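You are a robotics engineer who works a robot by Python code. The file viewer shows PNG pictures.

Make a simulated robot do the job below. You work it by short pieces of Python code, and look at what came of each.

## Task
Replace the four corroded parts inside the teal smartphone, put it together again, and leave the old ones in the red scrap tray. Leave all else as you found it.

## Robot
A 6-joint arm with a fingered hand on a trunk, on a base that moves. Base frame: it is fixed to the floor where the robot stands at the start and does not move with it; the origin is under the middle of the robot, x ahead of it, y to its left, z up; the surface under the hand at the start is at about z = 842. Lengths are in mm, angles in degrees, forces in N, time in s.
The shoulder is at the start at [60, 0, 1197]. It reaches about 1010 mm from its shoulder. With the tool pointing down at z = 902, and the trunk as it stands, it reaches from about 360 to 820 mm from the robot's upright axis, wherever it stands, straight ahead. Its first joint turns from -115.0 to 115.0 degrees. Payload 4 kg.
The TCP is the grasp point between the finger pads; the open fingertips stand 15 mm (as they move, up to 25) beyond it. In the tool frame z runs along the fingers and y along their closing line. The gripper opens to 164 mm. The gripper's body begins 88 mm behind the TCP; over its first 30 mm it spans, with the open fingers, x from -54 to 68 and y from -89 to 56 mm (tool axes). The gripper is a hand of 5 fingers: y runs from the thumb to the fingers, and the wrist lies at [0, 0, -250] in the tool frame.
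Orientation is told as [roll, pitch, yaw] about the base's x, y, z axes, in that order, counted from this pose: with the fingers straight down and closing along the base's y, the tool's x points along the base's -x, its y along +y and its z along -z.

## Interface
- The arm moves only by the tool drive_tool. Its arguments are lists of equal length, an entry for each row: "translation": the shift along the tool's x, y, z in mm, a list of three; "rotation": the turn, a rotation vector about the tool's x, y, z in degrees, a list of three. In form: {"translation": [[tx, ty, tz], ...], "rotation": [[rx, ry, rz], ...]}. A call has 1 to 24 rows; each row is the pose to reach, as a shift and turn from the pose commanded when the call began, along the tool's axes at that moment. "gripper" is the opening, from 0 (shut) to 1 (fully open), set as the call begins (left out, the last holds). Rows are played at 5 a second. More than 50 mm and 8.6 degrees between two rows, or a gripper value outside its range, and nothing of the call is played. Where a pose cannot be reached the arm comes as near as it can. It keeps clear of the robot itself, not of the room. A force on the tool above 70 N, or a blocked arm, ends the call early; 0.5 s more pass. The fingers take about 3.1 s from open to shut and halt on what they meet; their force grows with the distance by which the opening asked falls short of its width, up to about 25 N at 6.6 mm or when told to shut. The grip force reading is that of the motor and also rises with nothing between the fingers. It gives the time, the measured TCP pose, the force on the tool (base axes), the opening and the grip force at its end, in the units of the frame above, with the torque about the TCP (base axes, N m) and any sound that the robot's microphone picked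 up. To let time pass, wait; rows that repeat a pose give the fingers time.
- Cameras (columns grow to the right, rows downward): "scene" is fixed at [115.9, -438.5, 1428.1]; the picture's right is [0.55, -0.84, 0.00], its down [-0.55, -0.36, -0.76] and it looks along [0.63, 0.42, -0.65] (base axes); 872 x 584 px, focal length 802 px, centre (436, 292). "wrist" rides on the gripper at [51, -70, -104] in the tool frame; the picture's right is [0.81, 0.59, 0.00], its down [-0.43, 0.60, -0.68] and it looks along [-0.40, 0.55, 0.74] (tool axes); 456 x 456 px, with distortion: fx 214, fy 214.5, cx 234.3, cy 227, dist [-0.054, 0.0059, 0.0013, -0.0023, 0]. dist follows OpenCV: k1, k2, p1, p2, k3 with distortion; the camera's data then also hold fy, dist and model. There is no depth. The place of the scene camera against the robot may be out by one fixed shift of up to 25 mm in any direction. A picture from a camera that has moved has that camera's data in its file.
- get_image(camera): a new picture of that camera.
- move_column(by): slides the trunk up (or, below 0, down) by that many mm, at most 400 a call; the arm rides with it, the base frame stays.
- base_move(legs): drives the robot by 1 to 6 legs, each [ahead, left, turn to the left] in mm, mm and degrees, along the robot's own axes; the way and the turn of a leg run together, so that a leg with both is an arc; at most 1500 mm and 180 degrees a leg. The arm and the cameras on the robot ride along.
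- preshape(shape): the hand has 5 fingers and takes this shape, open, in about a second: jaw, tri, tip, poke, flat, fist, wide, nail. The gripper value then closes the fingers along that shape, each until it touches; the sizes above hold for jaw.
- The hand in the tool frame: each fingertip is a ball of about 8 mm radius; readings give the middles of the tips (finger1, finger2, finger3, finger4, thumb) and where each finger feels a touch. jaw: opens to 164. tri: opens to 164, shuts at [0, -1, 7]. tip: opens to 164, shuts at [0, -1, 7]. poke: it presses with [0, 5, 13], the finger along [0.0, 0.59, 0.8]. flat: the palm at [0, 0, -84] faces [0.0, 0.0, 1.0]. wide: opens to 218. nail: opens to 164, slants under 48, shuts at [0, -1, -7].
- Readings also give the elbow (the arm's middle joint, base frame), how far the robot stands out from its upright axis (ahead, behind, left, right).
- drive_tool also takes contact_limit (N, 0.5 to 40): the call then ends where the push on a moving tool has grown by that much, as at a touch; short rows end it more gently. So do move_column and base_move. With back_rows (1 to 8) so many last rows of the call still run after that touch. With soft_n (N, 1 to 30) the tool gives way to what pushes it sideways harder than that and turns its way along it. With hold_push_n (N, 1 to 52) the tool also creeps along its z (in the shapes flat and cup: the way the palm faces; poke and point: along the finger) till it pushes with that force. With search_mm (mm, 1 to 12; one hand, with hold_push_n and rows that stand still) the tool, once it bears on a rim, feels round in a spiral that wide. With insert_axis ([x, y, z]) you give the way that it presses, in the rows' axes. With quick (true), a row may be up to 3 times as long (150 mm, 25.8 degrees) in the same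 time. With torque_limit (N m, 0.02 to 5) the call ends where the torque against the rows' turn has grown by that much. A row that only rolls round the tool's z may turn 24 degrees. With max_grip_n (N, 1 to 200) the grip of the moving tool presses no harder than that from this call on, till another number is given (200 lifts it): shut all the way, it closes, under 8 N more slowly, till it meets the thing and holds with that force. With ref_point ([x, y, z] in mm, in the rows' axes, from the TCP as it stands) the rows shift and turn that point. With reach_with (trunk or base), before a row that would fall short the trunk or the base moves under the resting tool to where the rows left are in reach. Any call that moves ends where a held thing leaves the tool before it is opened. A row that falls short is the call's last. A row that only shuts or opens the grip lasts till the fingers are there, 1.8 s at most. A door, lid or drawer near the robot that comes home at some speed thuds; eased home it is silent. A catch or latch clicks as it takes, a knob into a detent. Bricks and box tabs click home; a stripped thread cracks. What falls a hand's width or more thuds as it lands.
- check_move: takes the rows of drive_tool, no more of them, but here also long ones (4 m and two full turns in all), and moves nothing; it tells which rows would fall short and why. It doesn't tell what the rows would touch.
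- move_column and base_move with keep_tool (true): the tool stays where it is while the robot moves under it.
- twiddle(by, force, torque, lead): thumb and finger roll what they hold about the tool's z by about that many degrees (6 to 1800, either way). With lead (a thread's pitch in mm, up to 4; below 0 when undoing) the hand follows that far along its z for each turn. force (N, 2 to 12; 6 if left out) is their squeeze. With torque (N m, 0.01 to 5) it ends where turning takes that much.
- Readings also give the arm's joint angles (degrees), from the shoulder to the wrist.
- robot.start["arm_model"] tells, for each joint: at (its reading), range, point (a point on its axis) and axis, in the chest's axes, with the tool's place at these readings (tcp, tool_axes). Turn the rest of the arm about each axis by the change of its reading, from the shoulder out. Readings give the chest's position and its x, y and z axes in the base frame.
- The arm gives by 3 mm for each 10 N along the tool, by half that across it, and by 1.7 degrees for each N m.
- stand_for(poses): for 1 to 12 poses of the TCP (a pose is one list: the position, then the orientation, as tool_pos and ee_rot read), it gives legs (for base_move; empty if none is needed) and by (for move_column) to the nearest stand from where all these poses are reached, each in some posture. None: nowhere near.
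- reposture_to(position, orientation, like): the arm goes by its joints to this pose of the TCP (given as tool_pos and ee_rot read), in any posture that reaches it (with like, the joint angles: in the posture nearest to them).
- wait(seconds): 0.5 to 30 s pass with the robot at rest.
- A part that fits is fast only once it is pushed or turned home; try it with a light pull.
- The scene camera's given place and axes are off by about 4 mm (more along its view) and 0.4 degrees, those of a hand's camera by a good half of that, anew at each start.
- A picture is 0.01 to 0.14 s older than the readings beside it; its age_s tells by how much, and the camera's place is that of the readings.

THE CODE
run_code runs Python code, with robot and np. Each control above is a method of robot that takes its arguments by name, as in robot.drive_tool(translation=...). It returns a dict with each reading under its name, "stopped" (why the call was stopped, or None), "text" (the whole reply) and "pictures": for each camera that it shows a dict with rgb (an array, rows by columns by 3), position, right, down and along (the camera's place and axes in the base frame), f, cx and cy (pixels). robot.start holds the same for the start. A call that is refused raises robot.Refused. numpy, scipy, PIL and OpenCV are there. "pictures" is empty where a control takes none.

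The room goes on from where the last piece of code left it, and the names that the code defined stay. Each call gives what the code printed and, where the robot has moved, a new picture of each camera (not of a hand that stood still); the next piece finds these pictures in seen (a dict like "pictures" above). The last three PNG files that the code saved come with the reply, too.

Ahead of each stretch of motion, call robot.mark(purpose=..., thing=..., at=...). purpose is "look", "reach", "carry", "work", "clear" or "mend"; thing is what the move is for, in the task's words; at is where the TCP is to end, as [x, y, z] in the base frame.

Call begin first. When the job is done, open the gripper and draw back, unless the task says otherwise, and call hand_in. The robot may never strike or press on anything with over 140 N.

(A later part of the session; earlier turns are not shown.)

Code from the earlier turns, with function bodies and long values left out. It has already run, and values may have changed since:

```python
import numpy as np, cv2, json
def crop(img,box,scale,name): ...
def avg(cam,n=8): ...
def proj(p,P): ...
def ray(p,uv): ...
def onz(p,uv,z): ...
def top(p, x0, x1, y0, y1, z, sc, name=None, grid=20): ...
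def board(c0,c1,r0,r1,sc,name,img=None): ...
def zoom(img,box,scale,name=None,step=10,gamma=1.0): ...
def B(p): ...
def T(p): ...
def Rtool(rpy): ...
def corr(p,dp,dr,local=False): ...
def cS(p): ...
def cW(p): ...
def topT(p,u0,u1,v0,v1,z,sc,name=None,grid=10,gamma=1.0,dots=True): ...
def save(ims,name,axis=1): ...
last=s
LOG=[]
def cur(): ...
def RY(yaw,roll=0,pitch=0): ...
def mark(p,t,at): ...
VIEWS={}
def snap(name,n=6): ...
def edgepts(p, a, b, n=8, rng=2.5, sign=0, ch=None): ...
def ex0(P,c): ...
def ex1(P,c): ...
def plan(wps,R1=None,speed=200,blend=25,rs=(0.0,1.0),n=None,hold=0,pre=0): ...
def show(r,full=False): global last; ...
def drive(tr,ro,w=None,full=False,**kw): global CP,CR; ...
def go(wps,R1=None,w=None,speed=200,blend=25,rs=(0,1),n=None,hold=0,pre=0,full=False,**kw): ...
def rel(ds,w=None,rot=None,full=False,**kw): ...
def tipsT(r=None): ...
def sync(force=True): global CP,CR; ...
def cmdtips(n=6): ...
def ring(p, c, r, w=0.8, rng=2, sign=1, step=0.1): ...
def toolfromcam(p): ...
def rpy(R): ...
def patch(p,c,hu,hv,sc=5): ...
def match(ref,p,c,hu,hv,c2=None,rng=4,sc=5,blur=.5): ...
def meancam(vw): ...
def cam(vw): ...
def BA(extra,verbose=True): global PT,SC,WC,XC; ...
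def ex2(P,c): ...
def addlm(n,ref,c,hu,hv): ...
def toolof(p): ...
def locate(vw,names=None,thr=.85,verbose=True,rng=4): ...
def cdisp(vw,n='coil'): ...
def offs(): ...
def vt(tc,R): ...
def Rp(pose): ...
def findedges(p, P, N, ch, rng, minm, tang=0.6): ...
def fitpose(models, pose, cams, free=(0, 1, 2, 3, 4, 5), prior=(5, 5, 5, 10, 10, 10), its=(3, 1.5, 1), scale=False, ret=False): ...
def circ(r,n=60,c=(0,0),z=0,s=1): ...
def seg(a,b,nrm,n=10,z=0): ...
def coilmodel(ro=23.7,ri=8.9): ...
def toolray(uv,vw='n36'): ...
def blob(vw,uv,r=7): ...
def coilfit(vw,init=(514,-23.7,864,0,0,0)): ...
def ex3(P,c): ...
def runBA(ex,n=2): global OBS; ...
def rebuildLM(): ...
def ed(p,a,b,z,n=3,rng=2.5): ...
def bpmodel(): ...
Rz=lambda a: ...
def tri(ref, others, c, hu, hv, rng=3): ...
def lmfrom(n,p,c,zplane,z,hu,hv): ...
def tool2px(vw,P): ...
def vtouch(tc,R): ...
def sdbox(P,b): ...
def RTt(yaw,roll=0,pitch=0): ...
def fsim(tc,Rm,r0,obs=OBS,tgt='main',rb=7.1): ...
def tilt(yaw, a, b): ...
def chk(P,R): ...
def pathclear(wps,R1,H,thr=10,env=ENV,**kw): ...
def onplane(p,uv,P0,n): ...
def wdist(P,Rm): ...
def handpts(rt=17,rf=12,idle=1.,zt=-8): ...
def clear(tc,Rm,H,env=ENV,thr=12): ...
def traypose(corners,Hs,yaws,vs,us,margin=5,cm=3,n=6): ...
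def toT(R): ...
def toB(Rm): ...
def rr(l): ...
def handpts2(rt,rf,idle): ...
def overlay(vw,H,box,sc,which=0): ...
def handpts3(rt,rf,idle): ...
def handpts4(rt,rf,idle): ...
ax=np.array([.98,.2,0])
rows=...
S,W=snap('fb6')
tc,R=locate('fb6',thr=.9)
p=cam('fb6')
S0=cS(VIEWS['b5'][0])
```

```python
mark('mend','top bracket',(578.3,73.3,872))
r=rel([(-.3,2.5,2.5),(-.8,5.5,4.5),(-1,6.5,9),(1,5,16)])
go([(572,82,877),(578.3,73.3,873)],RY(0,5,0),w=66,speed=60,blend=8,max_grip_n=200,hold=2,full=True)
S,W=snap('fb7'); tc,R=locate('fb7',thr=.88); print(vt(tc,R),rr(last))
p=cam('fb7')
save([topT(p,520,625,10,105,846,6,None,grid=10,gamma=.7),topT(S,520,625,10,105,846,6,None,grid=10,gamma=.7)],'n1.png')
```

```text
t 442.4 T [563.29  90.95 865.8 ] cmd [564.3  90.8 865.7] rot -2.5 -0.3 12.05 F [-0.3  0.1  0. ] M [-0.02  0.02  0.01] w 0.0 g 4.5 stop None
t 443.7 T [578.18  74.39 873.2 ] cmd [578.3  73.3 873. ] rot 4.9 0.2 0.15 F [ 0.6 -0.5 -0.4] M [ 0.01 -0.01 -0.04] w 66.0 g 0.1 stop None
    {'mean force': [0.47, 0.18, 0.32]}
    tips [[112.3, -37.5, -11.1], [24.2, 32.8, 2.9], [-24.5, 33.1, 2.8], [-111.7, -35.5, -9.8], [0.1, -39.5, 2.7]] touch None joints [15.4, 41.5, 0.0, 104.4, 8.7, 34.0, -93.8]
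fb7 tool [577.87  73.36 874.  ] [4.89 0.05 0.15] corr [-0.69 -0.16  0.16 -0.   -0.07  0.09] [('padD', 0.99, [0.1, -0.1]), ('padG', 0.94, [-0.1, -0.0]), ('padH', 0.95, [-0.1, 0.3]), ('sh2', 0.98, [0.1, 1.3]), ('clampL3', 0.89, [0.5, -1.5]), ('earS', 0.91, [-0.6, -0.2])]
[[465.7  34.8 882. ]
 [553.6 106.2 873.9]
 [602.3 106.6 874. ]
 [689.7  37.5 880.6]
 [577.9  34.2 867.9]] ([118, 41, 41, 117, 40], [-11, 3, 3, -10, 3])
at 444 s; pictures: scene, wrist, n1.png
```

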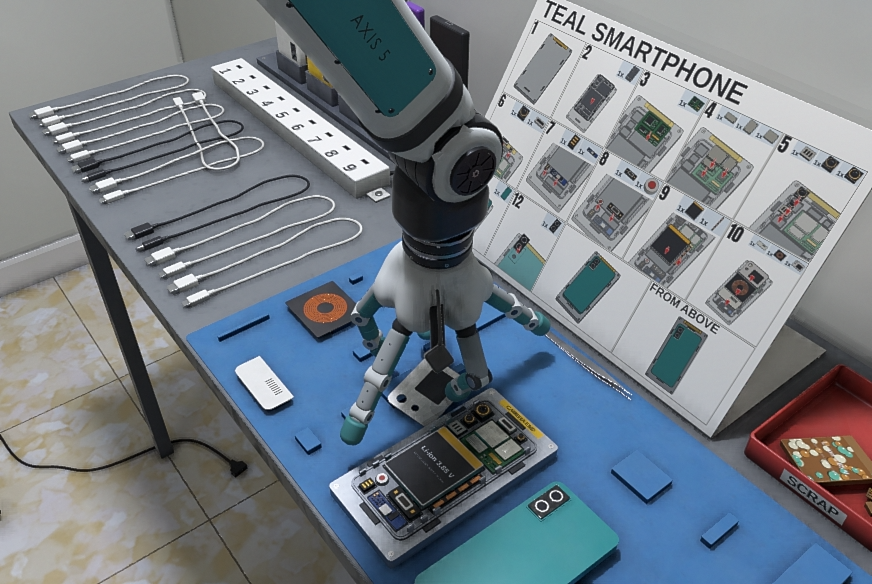

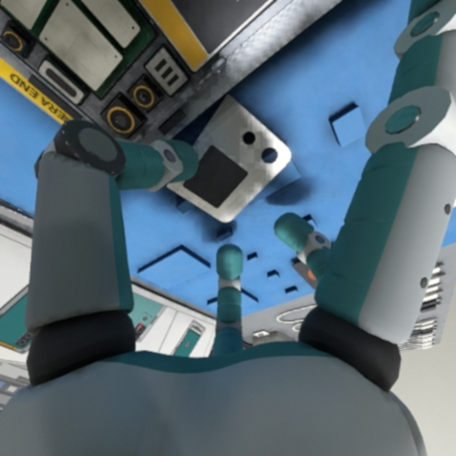

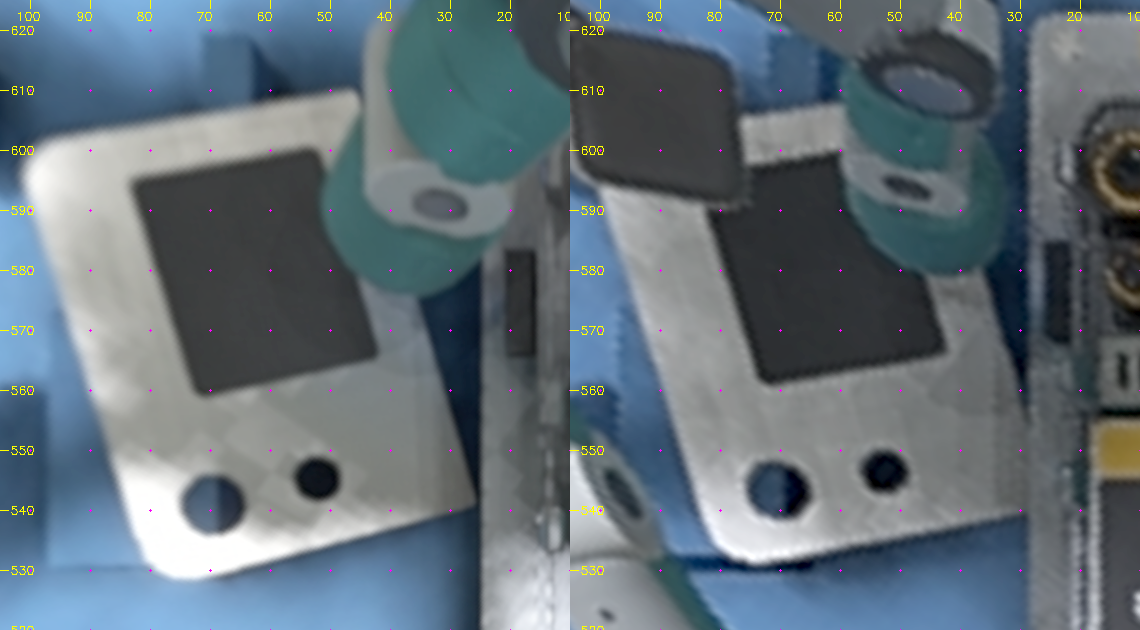

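```python
zs=(4,8,11,13,14.2,15,15)
r=rel([(0,1.3*min(z/8,1),-z) for z in zs],contact_limit=1.8,full=True)
S,W=snap('fb8'); tc,R=locate('fb8',thr=.88); print(vt(tc,R),vtouch(tc,R),offs(),rr(last))
p=cam('fb8')
save([topT(p,520,625,10,105,846,6,None,grid=10,gamma=.7),topT(S,520,625,10,105,846,6,None,grid=10,gamma=.7)],'n1.png')
```

```text
t 445.3 T [578.55  75.47 857.5 ] cmd [578.3  74.6 858. ] rot 4.9 0.1 0.15 F [-0.6  0.5  0.1] M [-0.03  0.01  0.02] w 65.9 g 0.1 stop None
    touch [None, None, None, None, [578.9, 25.2, 851.8]]
    tips [[112.3, -37.5, -11.1], [24.2, 32.8, 2.9], [-24.5, 33.1, 2.8], [-111.7, -35.5, -9.8], [-0.6, -41.1, 2.8]] touch [None, None, None, None, [-0.2, -50.6, 1.4]] joints [15.3, 43.4, 0.0, 104.1, 9.0, 32.5, -94.1]
fb8 tool [577.03  73.83 859.01] [4.79 0.1  0.13] corr [-1.64 -0.4   0.69 -0.01 -0.1   0.07] [('padD', 0.98, [0.2, 0.0]), ('padG', 0.94, [-0.1, -0.0]), ('padH', 0.94, [-0.1, 0.3]), ('sh2', 0.98, [0.1, 1.3]), ('clampL3', 0.9, [0.4, -2.7]), ('earS', 0.9, [-0.7, -0.2])]
[[464.8  35.3 867.1]
 [552.8 106.7 858.9]
 [601.5 107.1 858.9]
 [688.8  37.9 865.6]
 [577.7  33.1 852.8]] [None, None, None, None, [577.3, 23.5, 853.4]] [None, None, None, None, [0.4, -9.5, -1.4]] ([118, 41, 41, 117, 41], [-11, 3, 3, -10, 3])
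at 445 s; pictures: scene, wrist, n1.png
```

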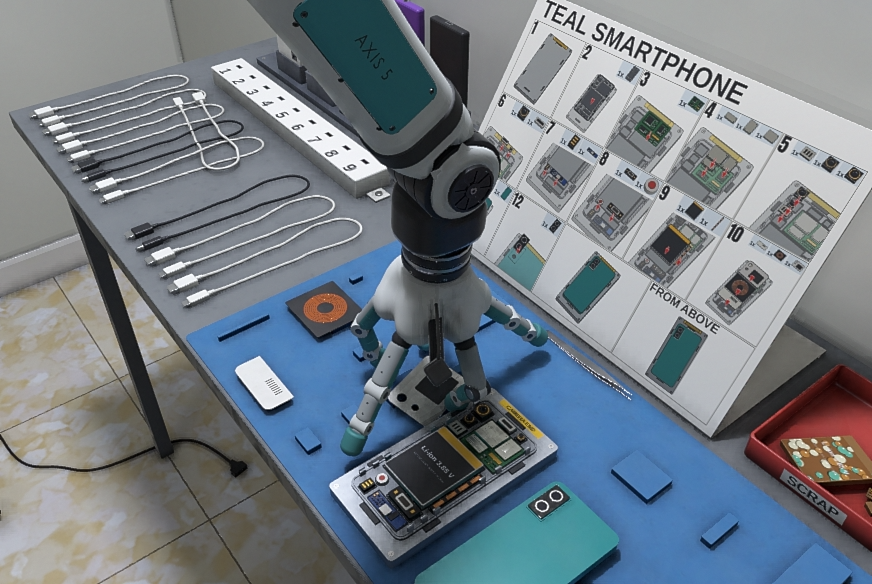

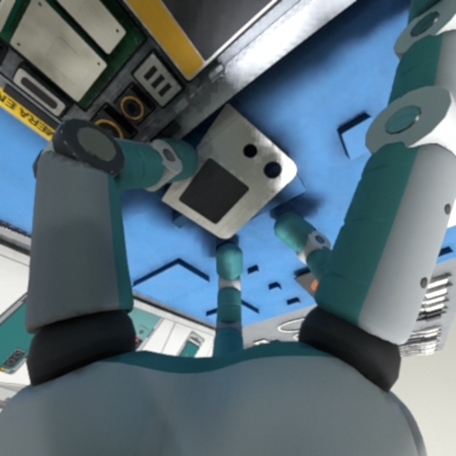

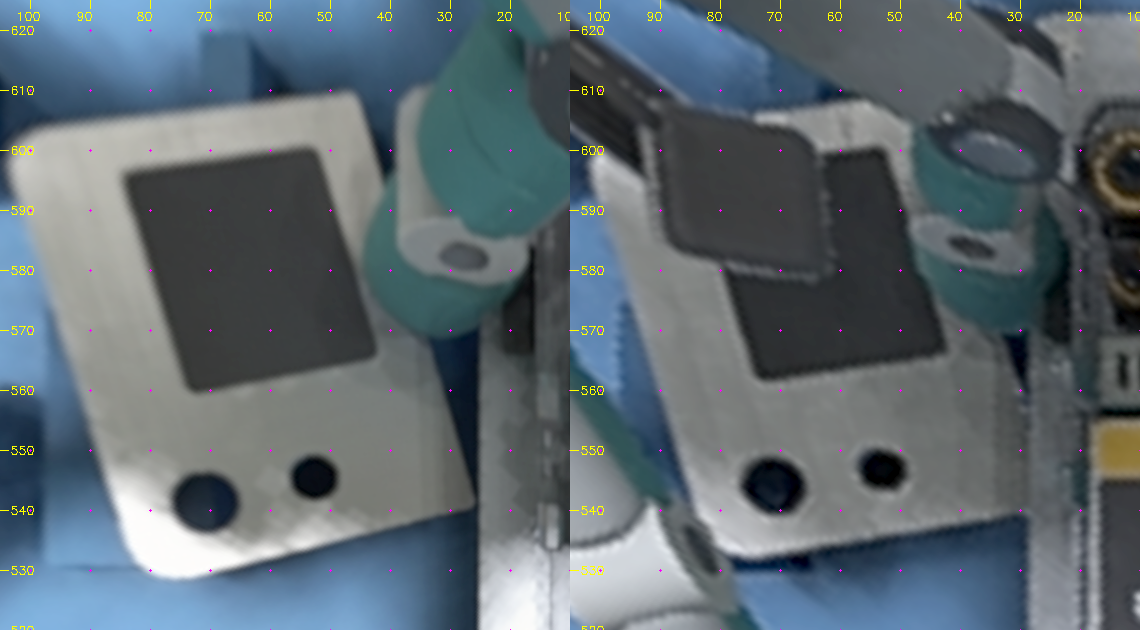

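```python
mark('mend','top bracket',(572,97.5,862.3))
ss=np.array([1.5,3.5,6,8.5,11,13.5,16,18.5,21,22.7,23.5])
zz=np.interp(ss,[0,7,10,16,24],[0,.2,1.0,4.2,4.4])
r=rel([(-.26*s_,.966*s_,z) for s_,z in zip(ss,zz)],contact_limit=4,full=True)
S,W=snap('fb9'); tc,R=locate('fb9',thr=.88); print(vt(tc,R),vtouch(tc,R),offs(),rr(last))
p=cam('fb9')
save([topT(p,515,620,25,125,849.5,6,None,grid=10,gamma=.7),topT(S,515,620,25,125,849.5,6,None,grid=10,gamma=.7)],'n1.png')
```

```text
t 447.8 T [572.44  97.58 862.1 ] cmd [572.19  97.3  862.39] rot 4.9 0.2 0.15 F [-0.5 -0.6 -0.5] M [ 0.02 -0.   -0.02] w 66.0 g 0.1 stop None
    touch [None, None, None, None, [573.9, 57.6, 848.0]]
    tips [[112.3, -37.5, -11.1], [24.2, 32.8, 2.9], [-24.5, 33.1, 2.8], [-111.7, -35.5, -9.8], [-0.6, -41.1, 2.8]] touch [None, None, None, None, [-1.4, -41.0, 10.6]] joints [12.7, 42.4, 0.0, 105.0, 9.0, 32.4, -91.5]
fb9 tool [571.62  96.77 863.38] [4.94 0.17 0.14] corr [-1.31 -0.22  0.83 -0.07 -0.05  0.1 ] [('padD', 0.99, [0.4, 0.1]), ('padG', 0.95, [-0.3, 0.0]), ('padH', 0.96, [-0.2, 0.6]), ('clampL3', 0.92, [0.0, -0.2])]
[[459.4  58.2 871.5]
 [547.3 129.6 863.4]
 [596.  130.  863.4]
 [683.4  60.8 869.8]
 [572.3  56.1 857.1]] [None, None, None, None, [573.1, 56.8, 849.3]] [None, None, None, None, [-0.8, 0.1, 7.8]] ([118, 41, 41, 117, 41], [-11, 3, 3, -10, 3])
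at 448 s; pictures: scene, wrist, n1.png
```

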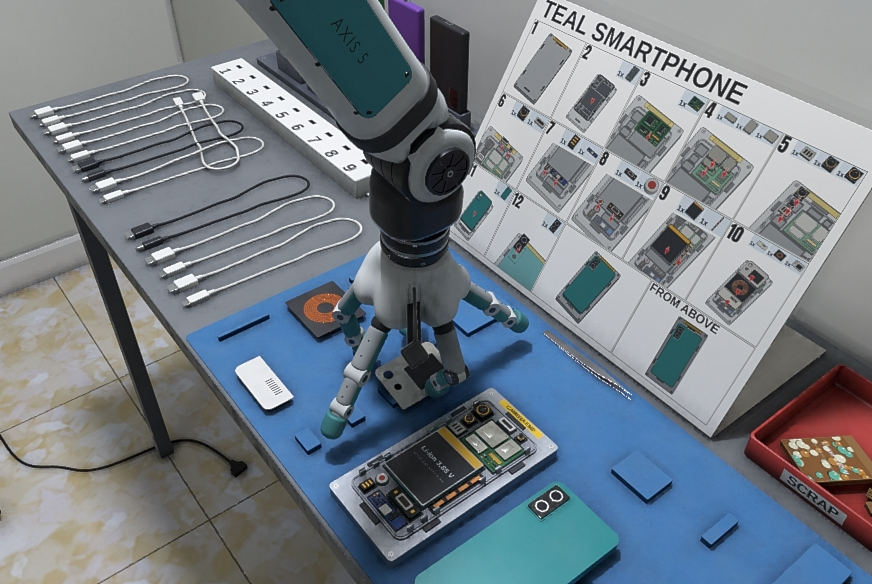

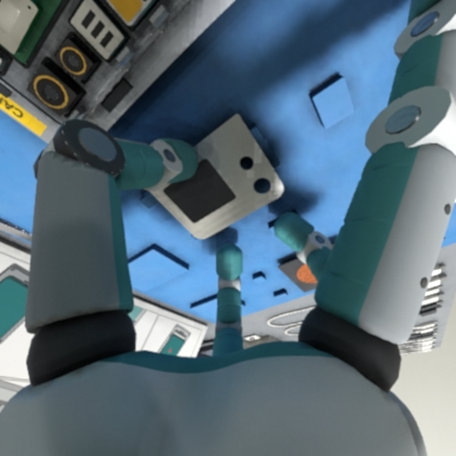

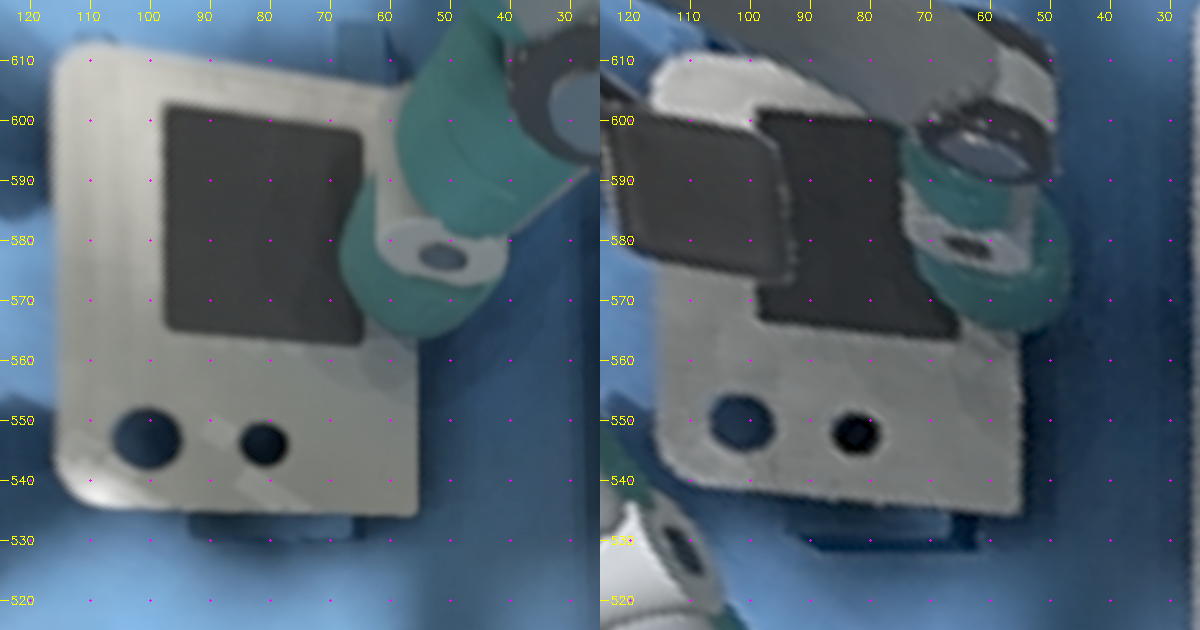

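```python
mark('reach','top bracket',(569,85.5,858))
go([(572,95.5,868),(569,86,886)],RY(0,0,0),speed=60,blend=5,rs=(.3,1))
r=show(robot.preshape(shape='tip'),True)
r=rel([(0,0,-1),(0,0,-3),(0,0,-5),(0,0,-7),(0,0,-9),(0,0,-11),(0,0,-12),(0,0,-12)],w=63,max_grip_n=200,full=True)
S,W=snap('fb10'); tc,R=locate('fb10',thr=.88); print(vt(tc,R),rr(last))
p=cam('fb10')
save([topT(p,515,620,25,125,849.5,6,None,grid=10,gamma=.7),topT(S,515,620,25,125,849.5,6,None,grid=10,gamma=.7)],'n1.png')
```

```text
t 448.9 T [568.95  87.4  886.  ] cmd [569.  86. 886.] rot 0.1 -0.3 -0.05 F [1.5 0.6 0.2] M [-0.03 -0.01  0.04] w 66.0 g 0.0 stop None
t 449.8 T [569.28  86.77 885.8 ] cmd [569.  86. 886.] rot 0.1 -0.3 -0.15 F [-0.2 -0.8  0.1] M [0.01 0.   0.02] w 154.6 g 0.1 stop None
    tips [[113.2, -36.9, -11.2], [52.3, 71.9, 7.7], [-52.4, 70.8, 7.2], [-111.7, -35.5, -9.8], [-0.2, -89.4, 7.1]] touch None joints [11.6, 39.0, 0.0, 106.4, 0.1, 34.2, -82.5]
t 452.0 T [569.03  86.26 873.5 ] cmd [569.  86. 874.] rot 0.1 -0.3 -0.15 F [-0.5 -0.9 -1.2] M [-0.02  0.   -0.01] w 68.5 g 0.1 stop None
    tips [[112.1, -36.2, -10.9], [22.7, 32.3, 5.9], [-22.6, 31.5, 5.9], [-111.7, -35.5, -9.8], [0.4, -44.5, 6.1]] touch None joints [11.7, 40.5, 0.0, 106.2, 0.1, 33.0, -82.6]
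fb10 tool [568.37  85.27 873.79] [ 0.29 -0.24 -0.19] corr [-0.21 -0.64 -0.07 -0.1   0.    0.16] [('padD', 0.98, [0.0, -0.1]), ('padG', 0.96, [-0.0, 0.2]), ('padH', 0.97, [0.1, 0.5]), ('sh2', 0.96, [0.7, -0.2]), ('clampL3', 0.92, [-0.1, -2.0]), ('batY', 0.9, [-0.7, 0.5])]
[[456.1  49.4 884. ]
 [545.8 117.7 868. ]
 [591.1 116.7 868.1]
 [679.9  49.3 883.9]
 [567.8  40.8 867.5]] ([118, 39, 39, 117, 45], [-11, 6, 6, -10, 6])
at 452 s; pictures: scene, wrist, n1.png
```

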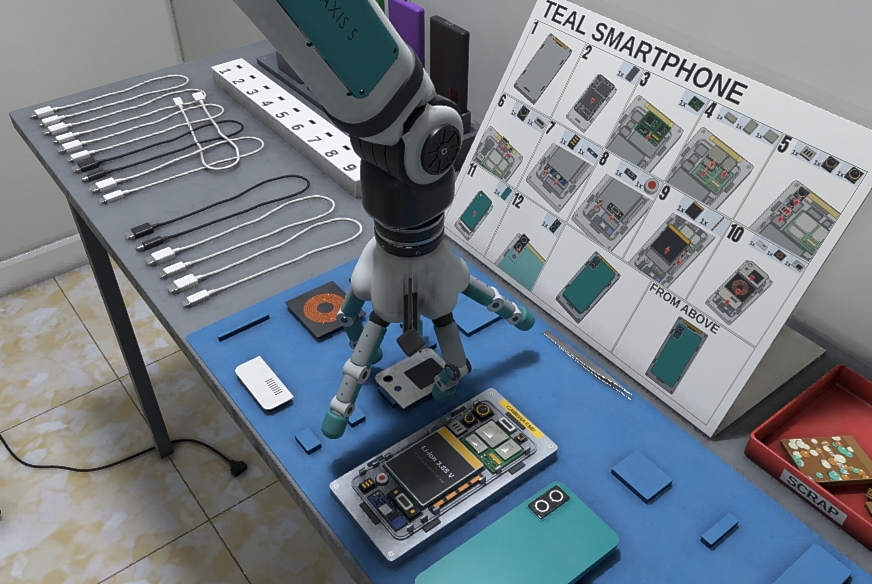

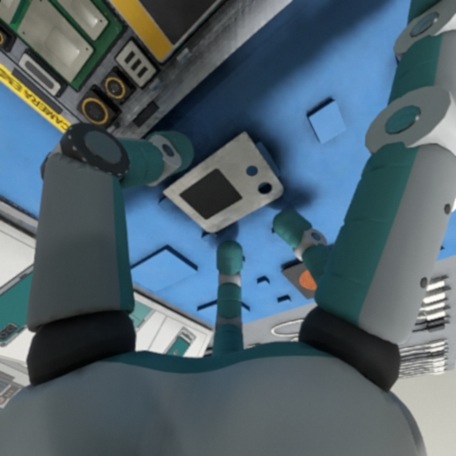

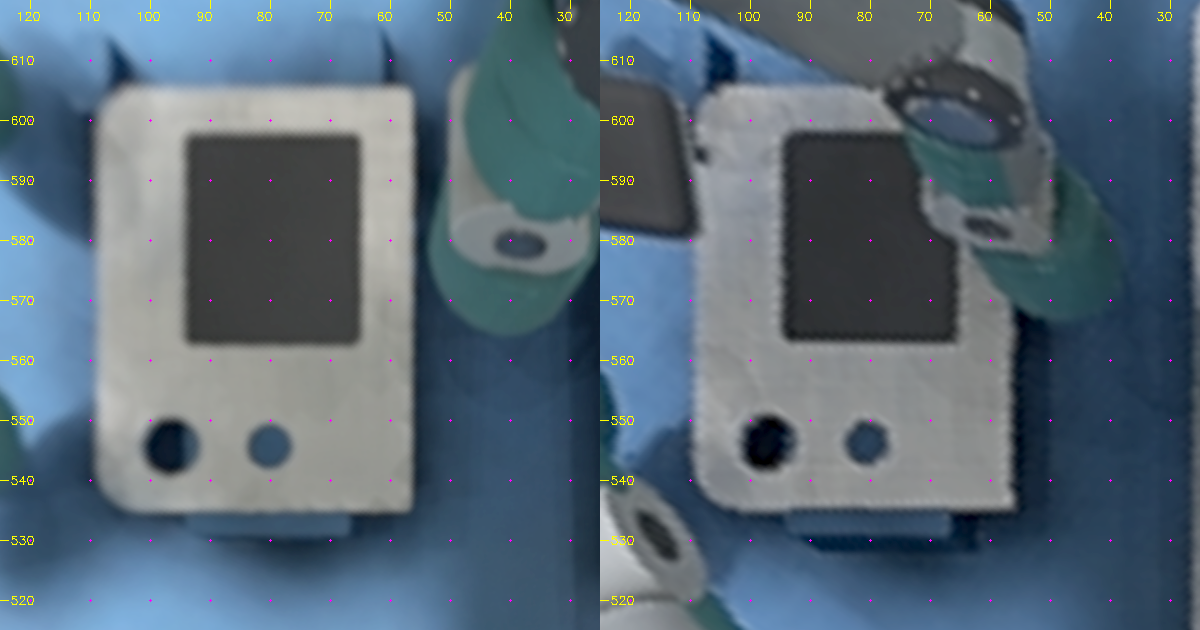

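```python
d=np.array([1.6,1.3,-7.5])
r=rel([d*k for k in(.35,.7,.92,1)],contact_limit=2,full=True)
S,W=snap('fb11'); tc,R=locate('fb11',thr=.88); print(vt(tc,R),rr(last))
p=cam('fb11')
save([topT(p,515,620,25,125,849.5,6,None,grid=10,gamma=.7),topT(S,515,620,25,125,849.5,6,None,grid=10,gamma=.7)],'n1.png')
```

```text
t 453.1 T [570.26  89.44 867.1 ] cmd [570.6  87.3 866.5] rot 0.0 -0.2 -0.15 F [-0.2 -0.5 -0.5] M [-0.03 -0.    0.04] w 64.2 g 0.0 stop None
    tips [[112.4, -36.0, -10.5], [23.7, 30.7, 5.9], [-23.5, 31.6, 7.1], [-113.1, -36.6, -11.2], [0.1, -39.2, 6.2]] touch None joints [11.4, 41.7, 0.0, 105.5, 0.1, 32.5, -82.4]
fb11 tool [569.41  87.46 867.34] [ 0.12 -0.12 -0.33] corr [-1.2  -0.71  0.83 -0.06 -0.03  0.27] [('padD', 0.98, [0.3, -0.1]), ('padG', 0.96, [-0.1, 0.2]), ('padH', 0.97, [-0.2, 0.4]), ('clampL3', 0.91, [-0.0, -0.2])]
[[456.8  52.1 877.5]
 [545.9 118.3 861.5]
 [593.1 118.9 860.4]
 [682.3  50.2 878.7]
 [569.1  48.3 861.1]] ([118, 39, 39, 119, 39], [-10, 6, 7, -11, 6])
at 453 s; pictures: scene, wrist, n1.png
```

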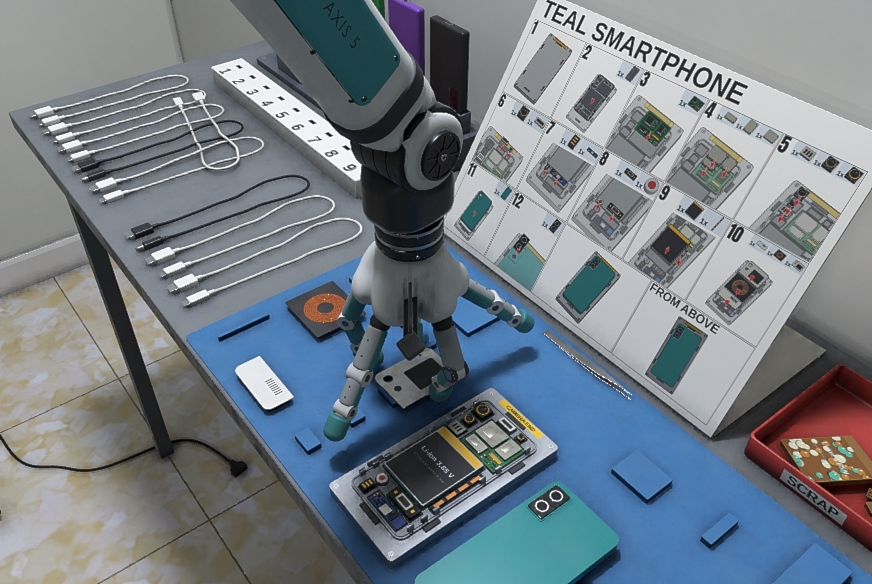

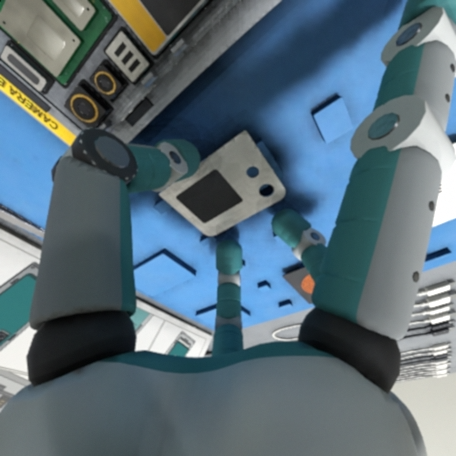

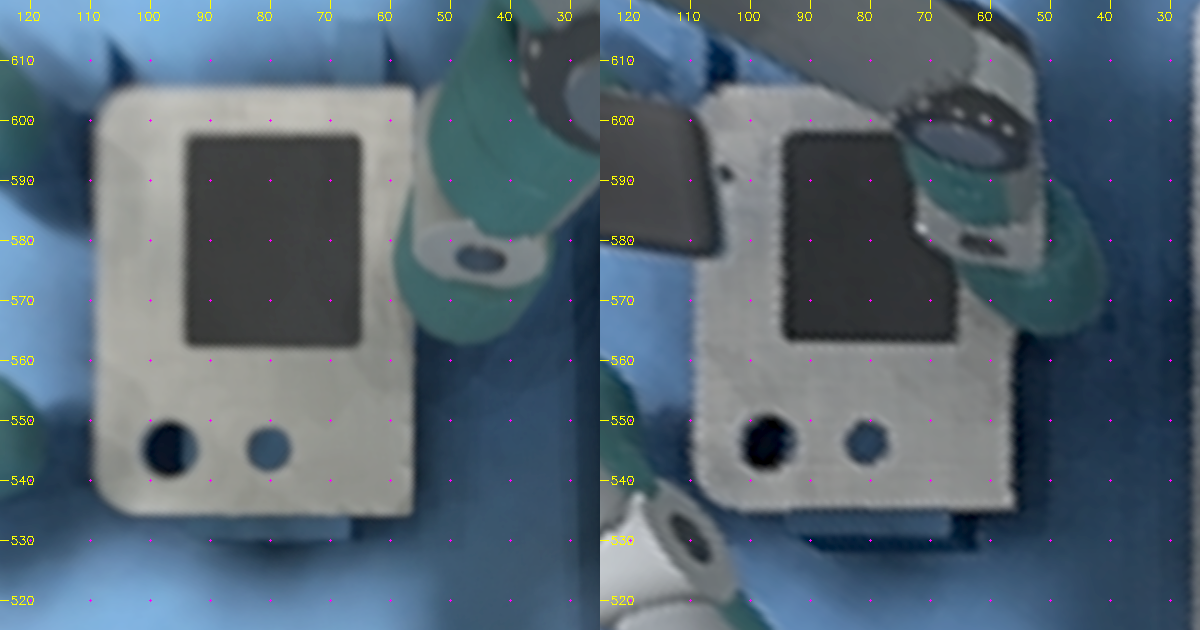

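```python
zs=(2.5,5,7.3,8.8,9.8,10.4,10.4)
r=rel([(.2*min(z/5,1),-.8*min(z/3,1),-z) for z in zs],contact_limit=2,full=True)
S,W=snap('fb12'); tc,R=locate('fb12',thr=.88); print(vt(tc,R),vtouch(tc,R),offs(),rr(last))
p=cam('fb12')
save([topT(p,515,620,25,125,849.5,6,None,grid=10,gamma=.7),topT(S,515,620,25,125,849.5,6,None,grid=10,gamma=.7)],'n1.png')
```

```text
t 454.9 T [569.72  87.03 858.1 ] cmd [569.76  87.08 857.59] rot 0.1 -0.2 -0.15 F [-0.3 -0.3  1.7] M [ 0.01  0.06 -0.03] w 63.9 g 0.1 stop stopped in row 6: the force on the tool changed by as much as was asked; the commanded pose now lies on the row's line, as far along as the tool got
    {'stopped in row 6': "the force on the tool changed by as much as was asked; the commanded pose now lies on the row's line, as far along as the tool got"}
    touch [None, [546.5, 116.7, 842.2], None, None, None]
    tips [[112.4, -36.0, -10.5], [23.2, 31.3, 6.9], [-23.5, 31.6, 7.1], [-113.1, -36.6, -11.2], [0.1, -39.2, 6.2]] touch [None, [23.3, 29.6, 15.9], None, None, None] joints [11.5, 42.7, 0.0, 105.3, 0.2, 31.7, -82.6]
fb12 tool [569.35  86.59 858.73] [ 0.21 -0.15 -0.29] corr [-0.18 -0.66  0.74 -0.06 -0.05  0.12] [('padD', 0.99, [0.6, 0.0]), ('padG', 0.96, [-0.2, 0.1]), ('padH', 0.95, [-0.2, 0.4]), ('clampL3', 0.91, [-0.0, -0.2])]
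[[456.7  51.1 868.8]
 [546.3 118.  851.9]
 [593.  118.1 851.8]
 [682.2  49.4 870.1]
 [569.1  47.4 852.4]] [None, [546.2, 116.4, 842.9], None, None, None] [None, [0.1, -1.7, 9.0], None, None, None] ([118, 39, 39, 119, 39], [-10, 7, 7, -11, 6])
at 455 s; pictures: scene, wrist, n1.png
```

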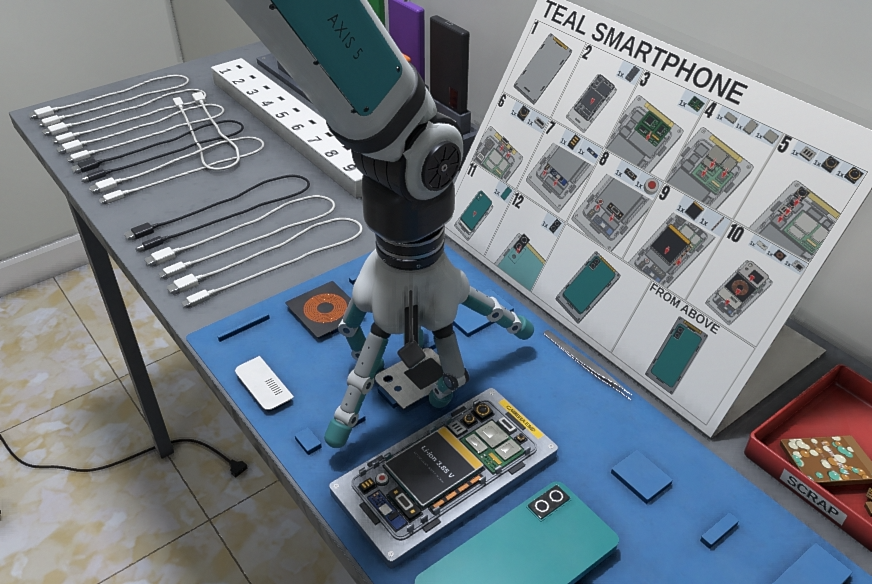

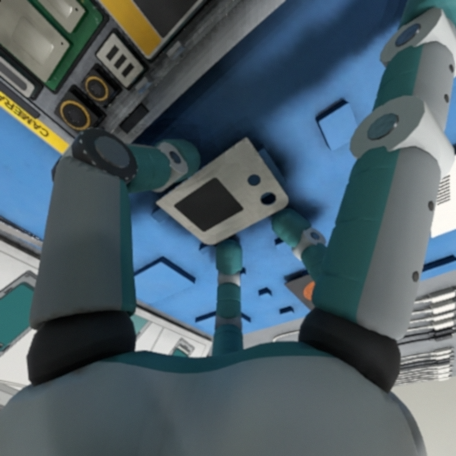

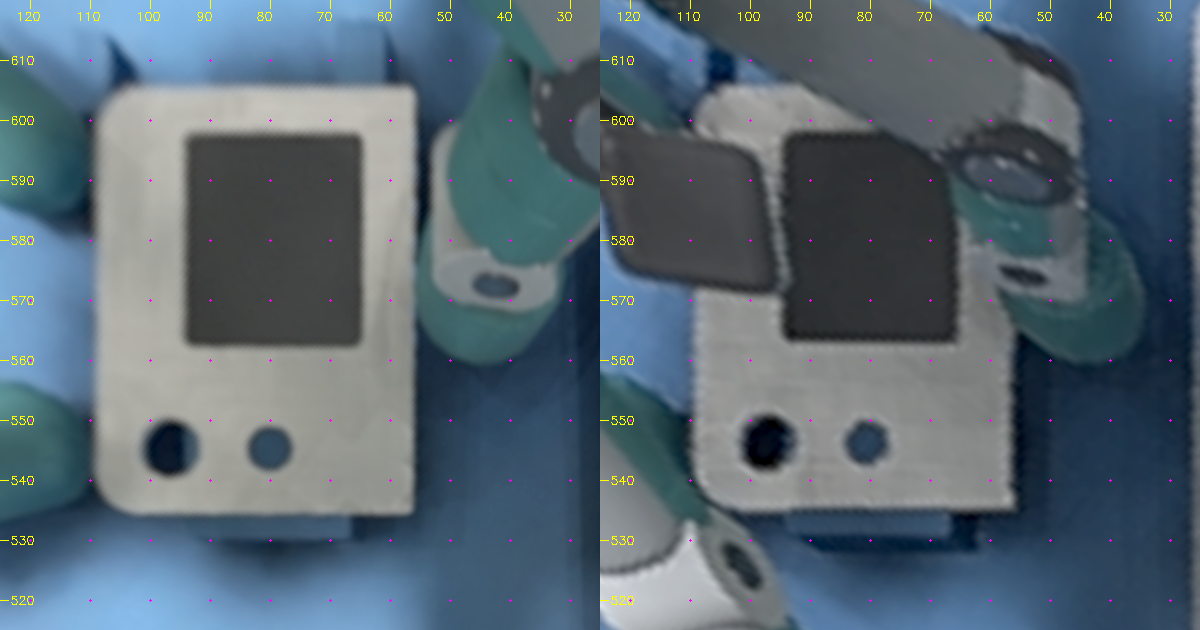

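```python
r=rel([(0,0,0)]*6,w=44,max_grip_n=4,full=True)
S,W=snap('fb13'); tc,R=locate('fb13',thr=.88); print(vt(tc,R),vtouch(tc,R),offs(),rr(last))
p=cam('fb13')
save([topT(p,515,620,25,125,849.5,6,None,grid=10,gamma=.7),topT(S,515,620,25,125,849.5,6,None,grid=10,gamma=.7)],'n1.png')
```

```text
t 457.0 T [569.56  87.18 858.2 ] cmd [569.76  87.08 857.59] rot 0.1 -0.3 -0.05 F [0.3 1.  0.7] M [-0.02 -0.01  0.02] w 56.1 g 4.0 stop None
    {'mean force': [-0.15, 0.42, 1.47]}
    touch [None, [548.4, 110.1, 850.5], [590.2, 110.0, 850.5], None, [570.0, 57.3, 849.3]]
    tips [[101.0, -32.3, -0.4], [20.1, 28.3, 6.1], [-19.4, 29.3, 5.5], [-100.2, -32.4, -1.0], [0.0, -34.8, 6.1]] touch [None, [21.2, 22.9, 7.6], [-20.6, 22.8, 7.8], None, [-0.4, -29.9, 8.9]] joints [11.5, 42.7, 0.0, 105.3, 0.1, 31.6, -82.4]
fb13 tool [569.83  87.17 858.36] [ 0.17 -0.22 -0.16] corr [ 0.63 -0.55  0.31 -0.09  0.04  0.03] [('padD', 0.99, [0.3, -0.2]), ('padG', 0.96, [-0.1, 0.2]), ('padH', 0.96, [0.0, 0.5]), ('clampL3', 0.92, [0.1, -1.7]), ('batY', 0.88, [-0.2, 0.2])]
[[468.7  55.2 858.3]
 [549.8 115.5 852.3]
 [589.3 116.4 853. ]
 [669.9  54.5 859.6]
 [569.8  52.4 852.2]] [None, [548.7, 110.2, 850.8], [590.5, 109.9, 850.7], None, [570.2, 57.3, 849.4]] [None, [1.1, -5.4, 1.5], [-1.2, -6.5, 2.3], None, [-0.4, 4.9, 2.8]] ([106, 35, 35, 105, 35], [0, 6, 6, -1, 6])
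at 457 s; pictures: scene, wrist, n1.png
```

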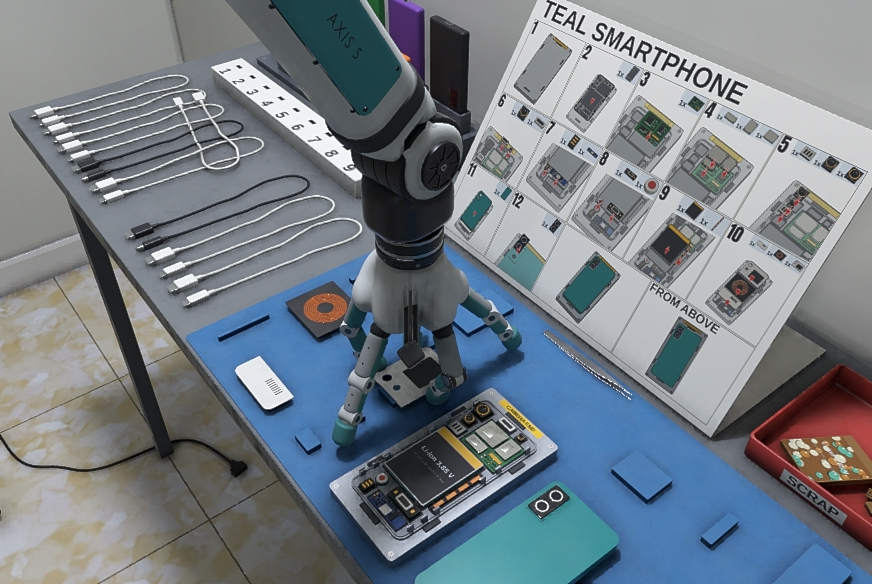

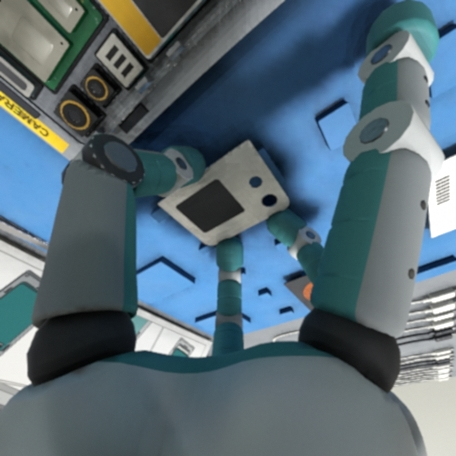

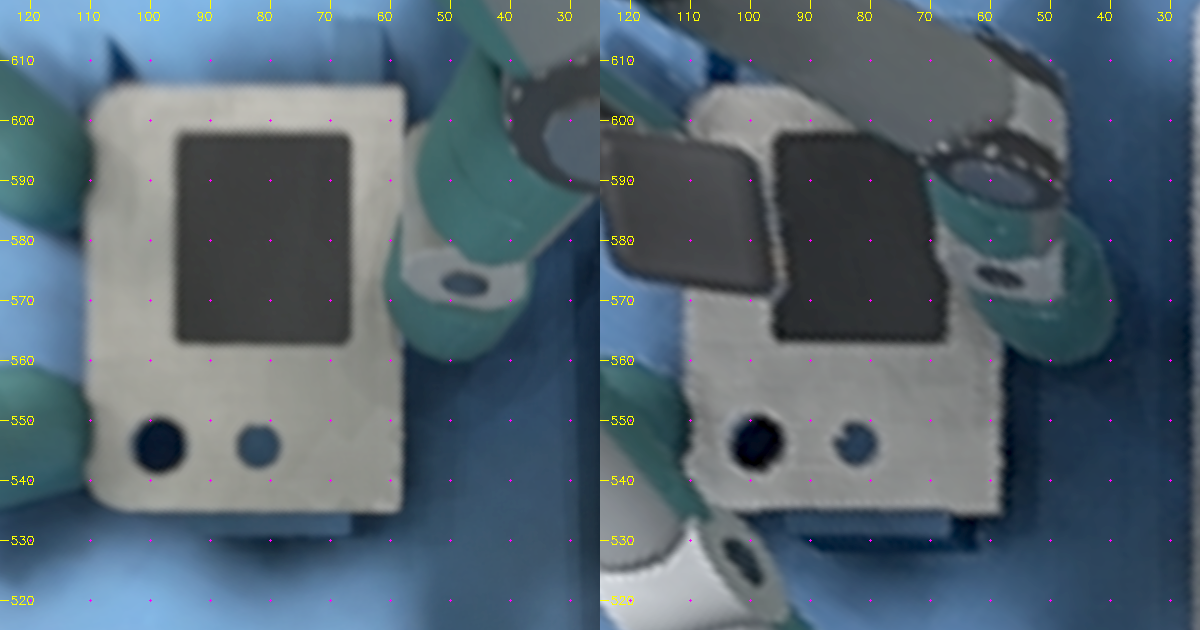

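```python
mark('carry','top bracket',(575.8,-23.7,877))
r=rel([(0,0,1.5),(0,0,4),(0,0,7.5),(0,0,11)],full=True)
S,W=snap('fb14'); tc,R=locate('fb14',thr=.88); print(vt(tc,R),vtouch(tc,R),offs(),rr(last))
save([zoom(VIEWS[k][1]['rgb'],(140,120,320,280),4,step=10,gamma=.7) for k in('fb13','fb14')],'n2.png')
```

```text
t 458.4 T [570.53  88.05 865.  ] cmd [570.49  88.1  865.15] rot 0.1 -0.2 -0.15 F [ 0.2 -0.3 -0.5] M [-0.    0.04  0.  ] w 49.0 g 4.1 stop stopped in row 4: the held thing left the tool; the commanded pose is now the measured one
    {'stopped in row 4': 'the held thing left the tool; the commanded pose is now the measured one'}
    tips [[110.9, -36.3, -8.8], [17.7, 24.6, 6.6], [-18.9, 25.9, 5.7], [-109.9, -36.3, -8.2], [0.1, -31.4, 6.7]] touch None joints [11.5, 41.7, 0.0, 105.5, 0.1, 32.4, -82.5]
fb14 tool [570.34  86.76 866.11] [ 0.21 -0.16 -0.14] corr [-0.53 -0.35  0.22 -0.06  0.06  0.07] [('padD', 0.98, [0.1, -0.2]), ('padG', 0.96, [-0.0, 0.2]), ('padH', 0.96, [0.0, 0.5]), ('clampL3', 0.92, [0.2, -1.8]), ('batY', 0.89, [-0.2, 0.2])]
[[459.3  50.7 874.5]
 [552.7 111.4 859.6]
 [589.3 112.6 860.6]
 [680.1  50.2 874.5]
 [570.2  55.4 859.3]] [] [None, None, None, None, None] ([117, 30, 32, 116, 31], [-9, 7, 6, -8, 7])
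at 458 s; pictures: scene, wrist, n2.png
```

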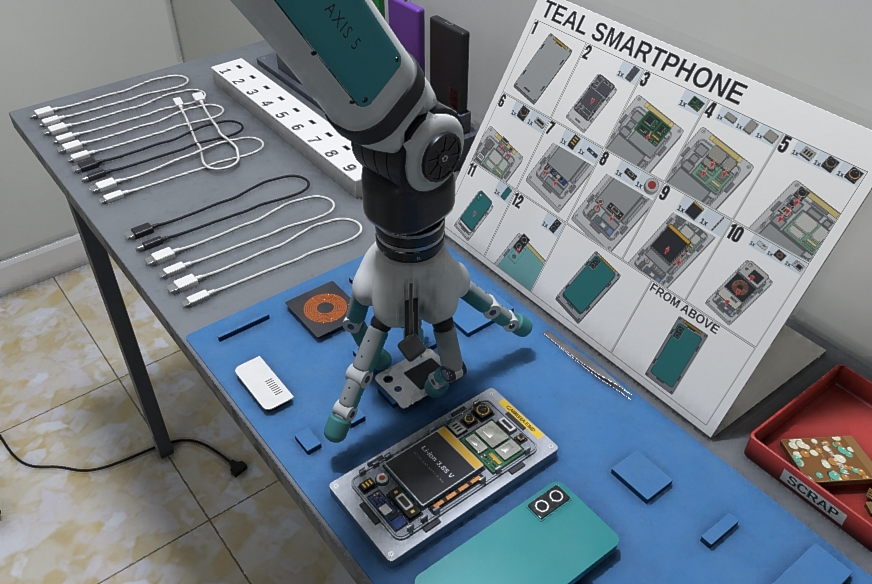

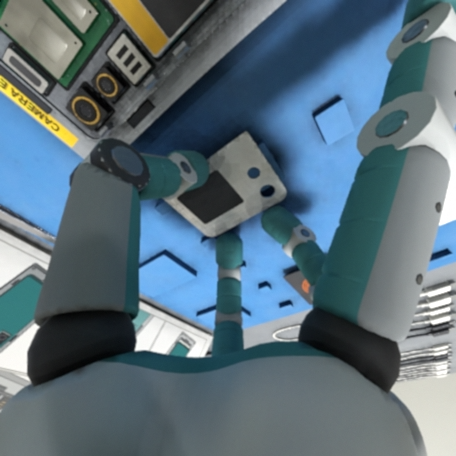

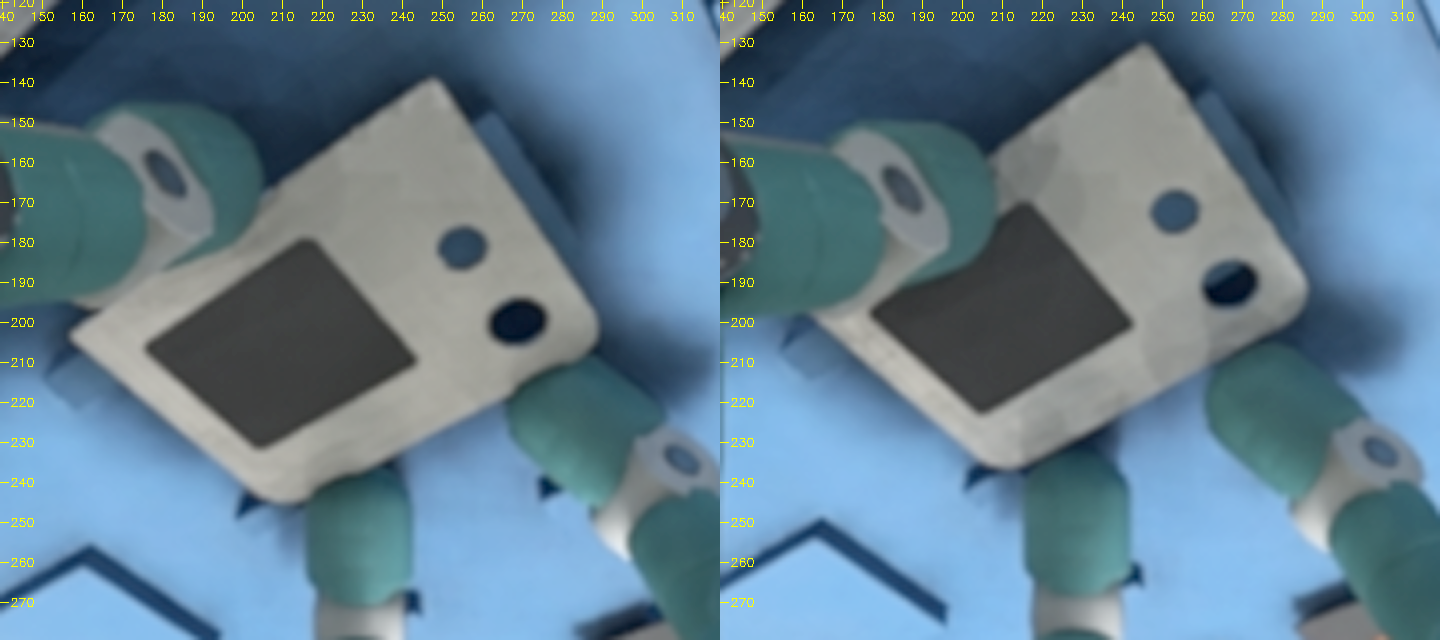

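```python
p=cam('fb14')
save([topT(p,515,620,25,125,849.5,7,None,grid=10,gamma=.7),topT(S,515,620,25,125,849.5,7,None,grid=10,gamma=.7)],'n1.png')
for i in list(range(24,38))+[105,106,109,110,111]:
    l=LOG[i]; t=l.get('touch') or [None]*5
    print(i,l['shape'],l['width'],l['grasp_force'],round(l['force'][2],1),[None if t[k] is None else (np.array(t[k])-l['fingertips'][k]).round(1).tolist() for k in(1,2,4)])
```

```text
24 tri 91.4 0.0 -0.4 [None, None, [-0.2, 4.3, 4.7]]
25 tri 74.1 6.1 -0.9 [[2.5, -5.6, 4.5], [-3.8, -5.0, 0.9], [0.1, 5.7, 0.3]]
26 tri 75.2 6.1 1.3 [[1.1, -4.6, 6.4], [-3.6, -6.1, -0.4], [0.0, 5.5, -1.4]]
27 tri 74.6 9.3 0.3 [[2.0, -5.4, 8.0], [-1.3, -6.0, 3.1], [-1.0, 6.3, -0.9]]
28 tri 72.6 4.8 2.5 [None, None, [1.1, 3.2, 5.3]]
29 tri 69.5 5.4 2.0 [None, [0.3, -5.9, 5.8], [-0.4, 3.7, 5.3]]
30 tri 61.2 9.9 6.4 [[0.8, -2.9, 6.4], [-0.6, -3.8, 6.4], [3.1, -1.7, 6.0]]
31 tri 59.1 10.0 0.8 [[2.0, -3.4, 8.3], [-2.4, -2.0, 8.1], [4.1, -2.9, 8.5]]
32 tri 40.1 0.1 -0.1 [None, None, None]
33 tri 120.9 0.1 -0.1 [None, None, None]
34 tri 120.9 0.1 0.7 [None, None, None]
35 tri 71.7 4.2 2.6 [[-0.1, -7.0, -0.4], [0.5, -6.2, 0.6], [0.1, 3.5, 3.3]]
36 tri 71.3 4.0 2.1 [[-0.2, -5.8, -1.4], [1.5, -6.5, -0.9], [0.1, 5.0, 1.9]]
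37 tri 57.7 4.2 -0.1 [None, None, None]
105 nail 67.6 0.0 0.9 [None, None, [-5.6, -1.5, 9.2]]
106 nail 67.9 0.1 4.9 [None, None, [-2.5, -2.0, 9.6]]
109 nail 66.4 0.2 6.8 [None, None, [-2.7, -1.3, 8.4]]
110 nail 63.3 4.2 5.6 [[2.3, -2.9, 9.0], [-1.8, -3.7, 6.7], [0.8, -0.7, 8.8]]
111 nail 62.9 6.0 4.6 [[3.5, -3.6, 7.1], [-1.6, -3.2, 7.1], [0.6, -0.6, 8.4]]
at 458 s; pictures: n1.png
```

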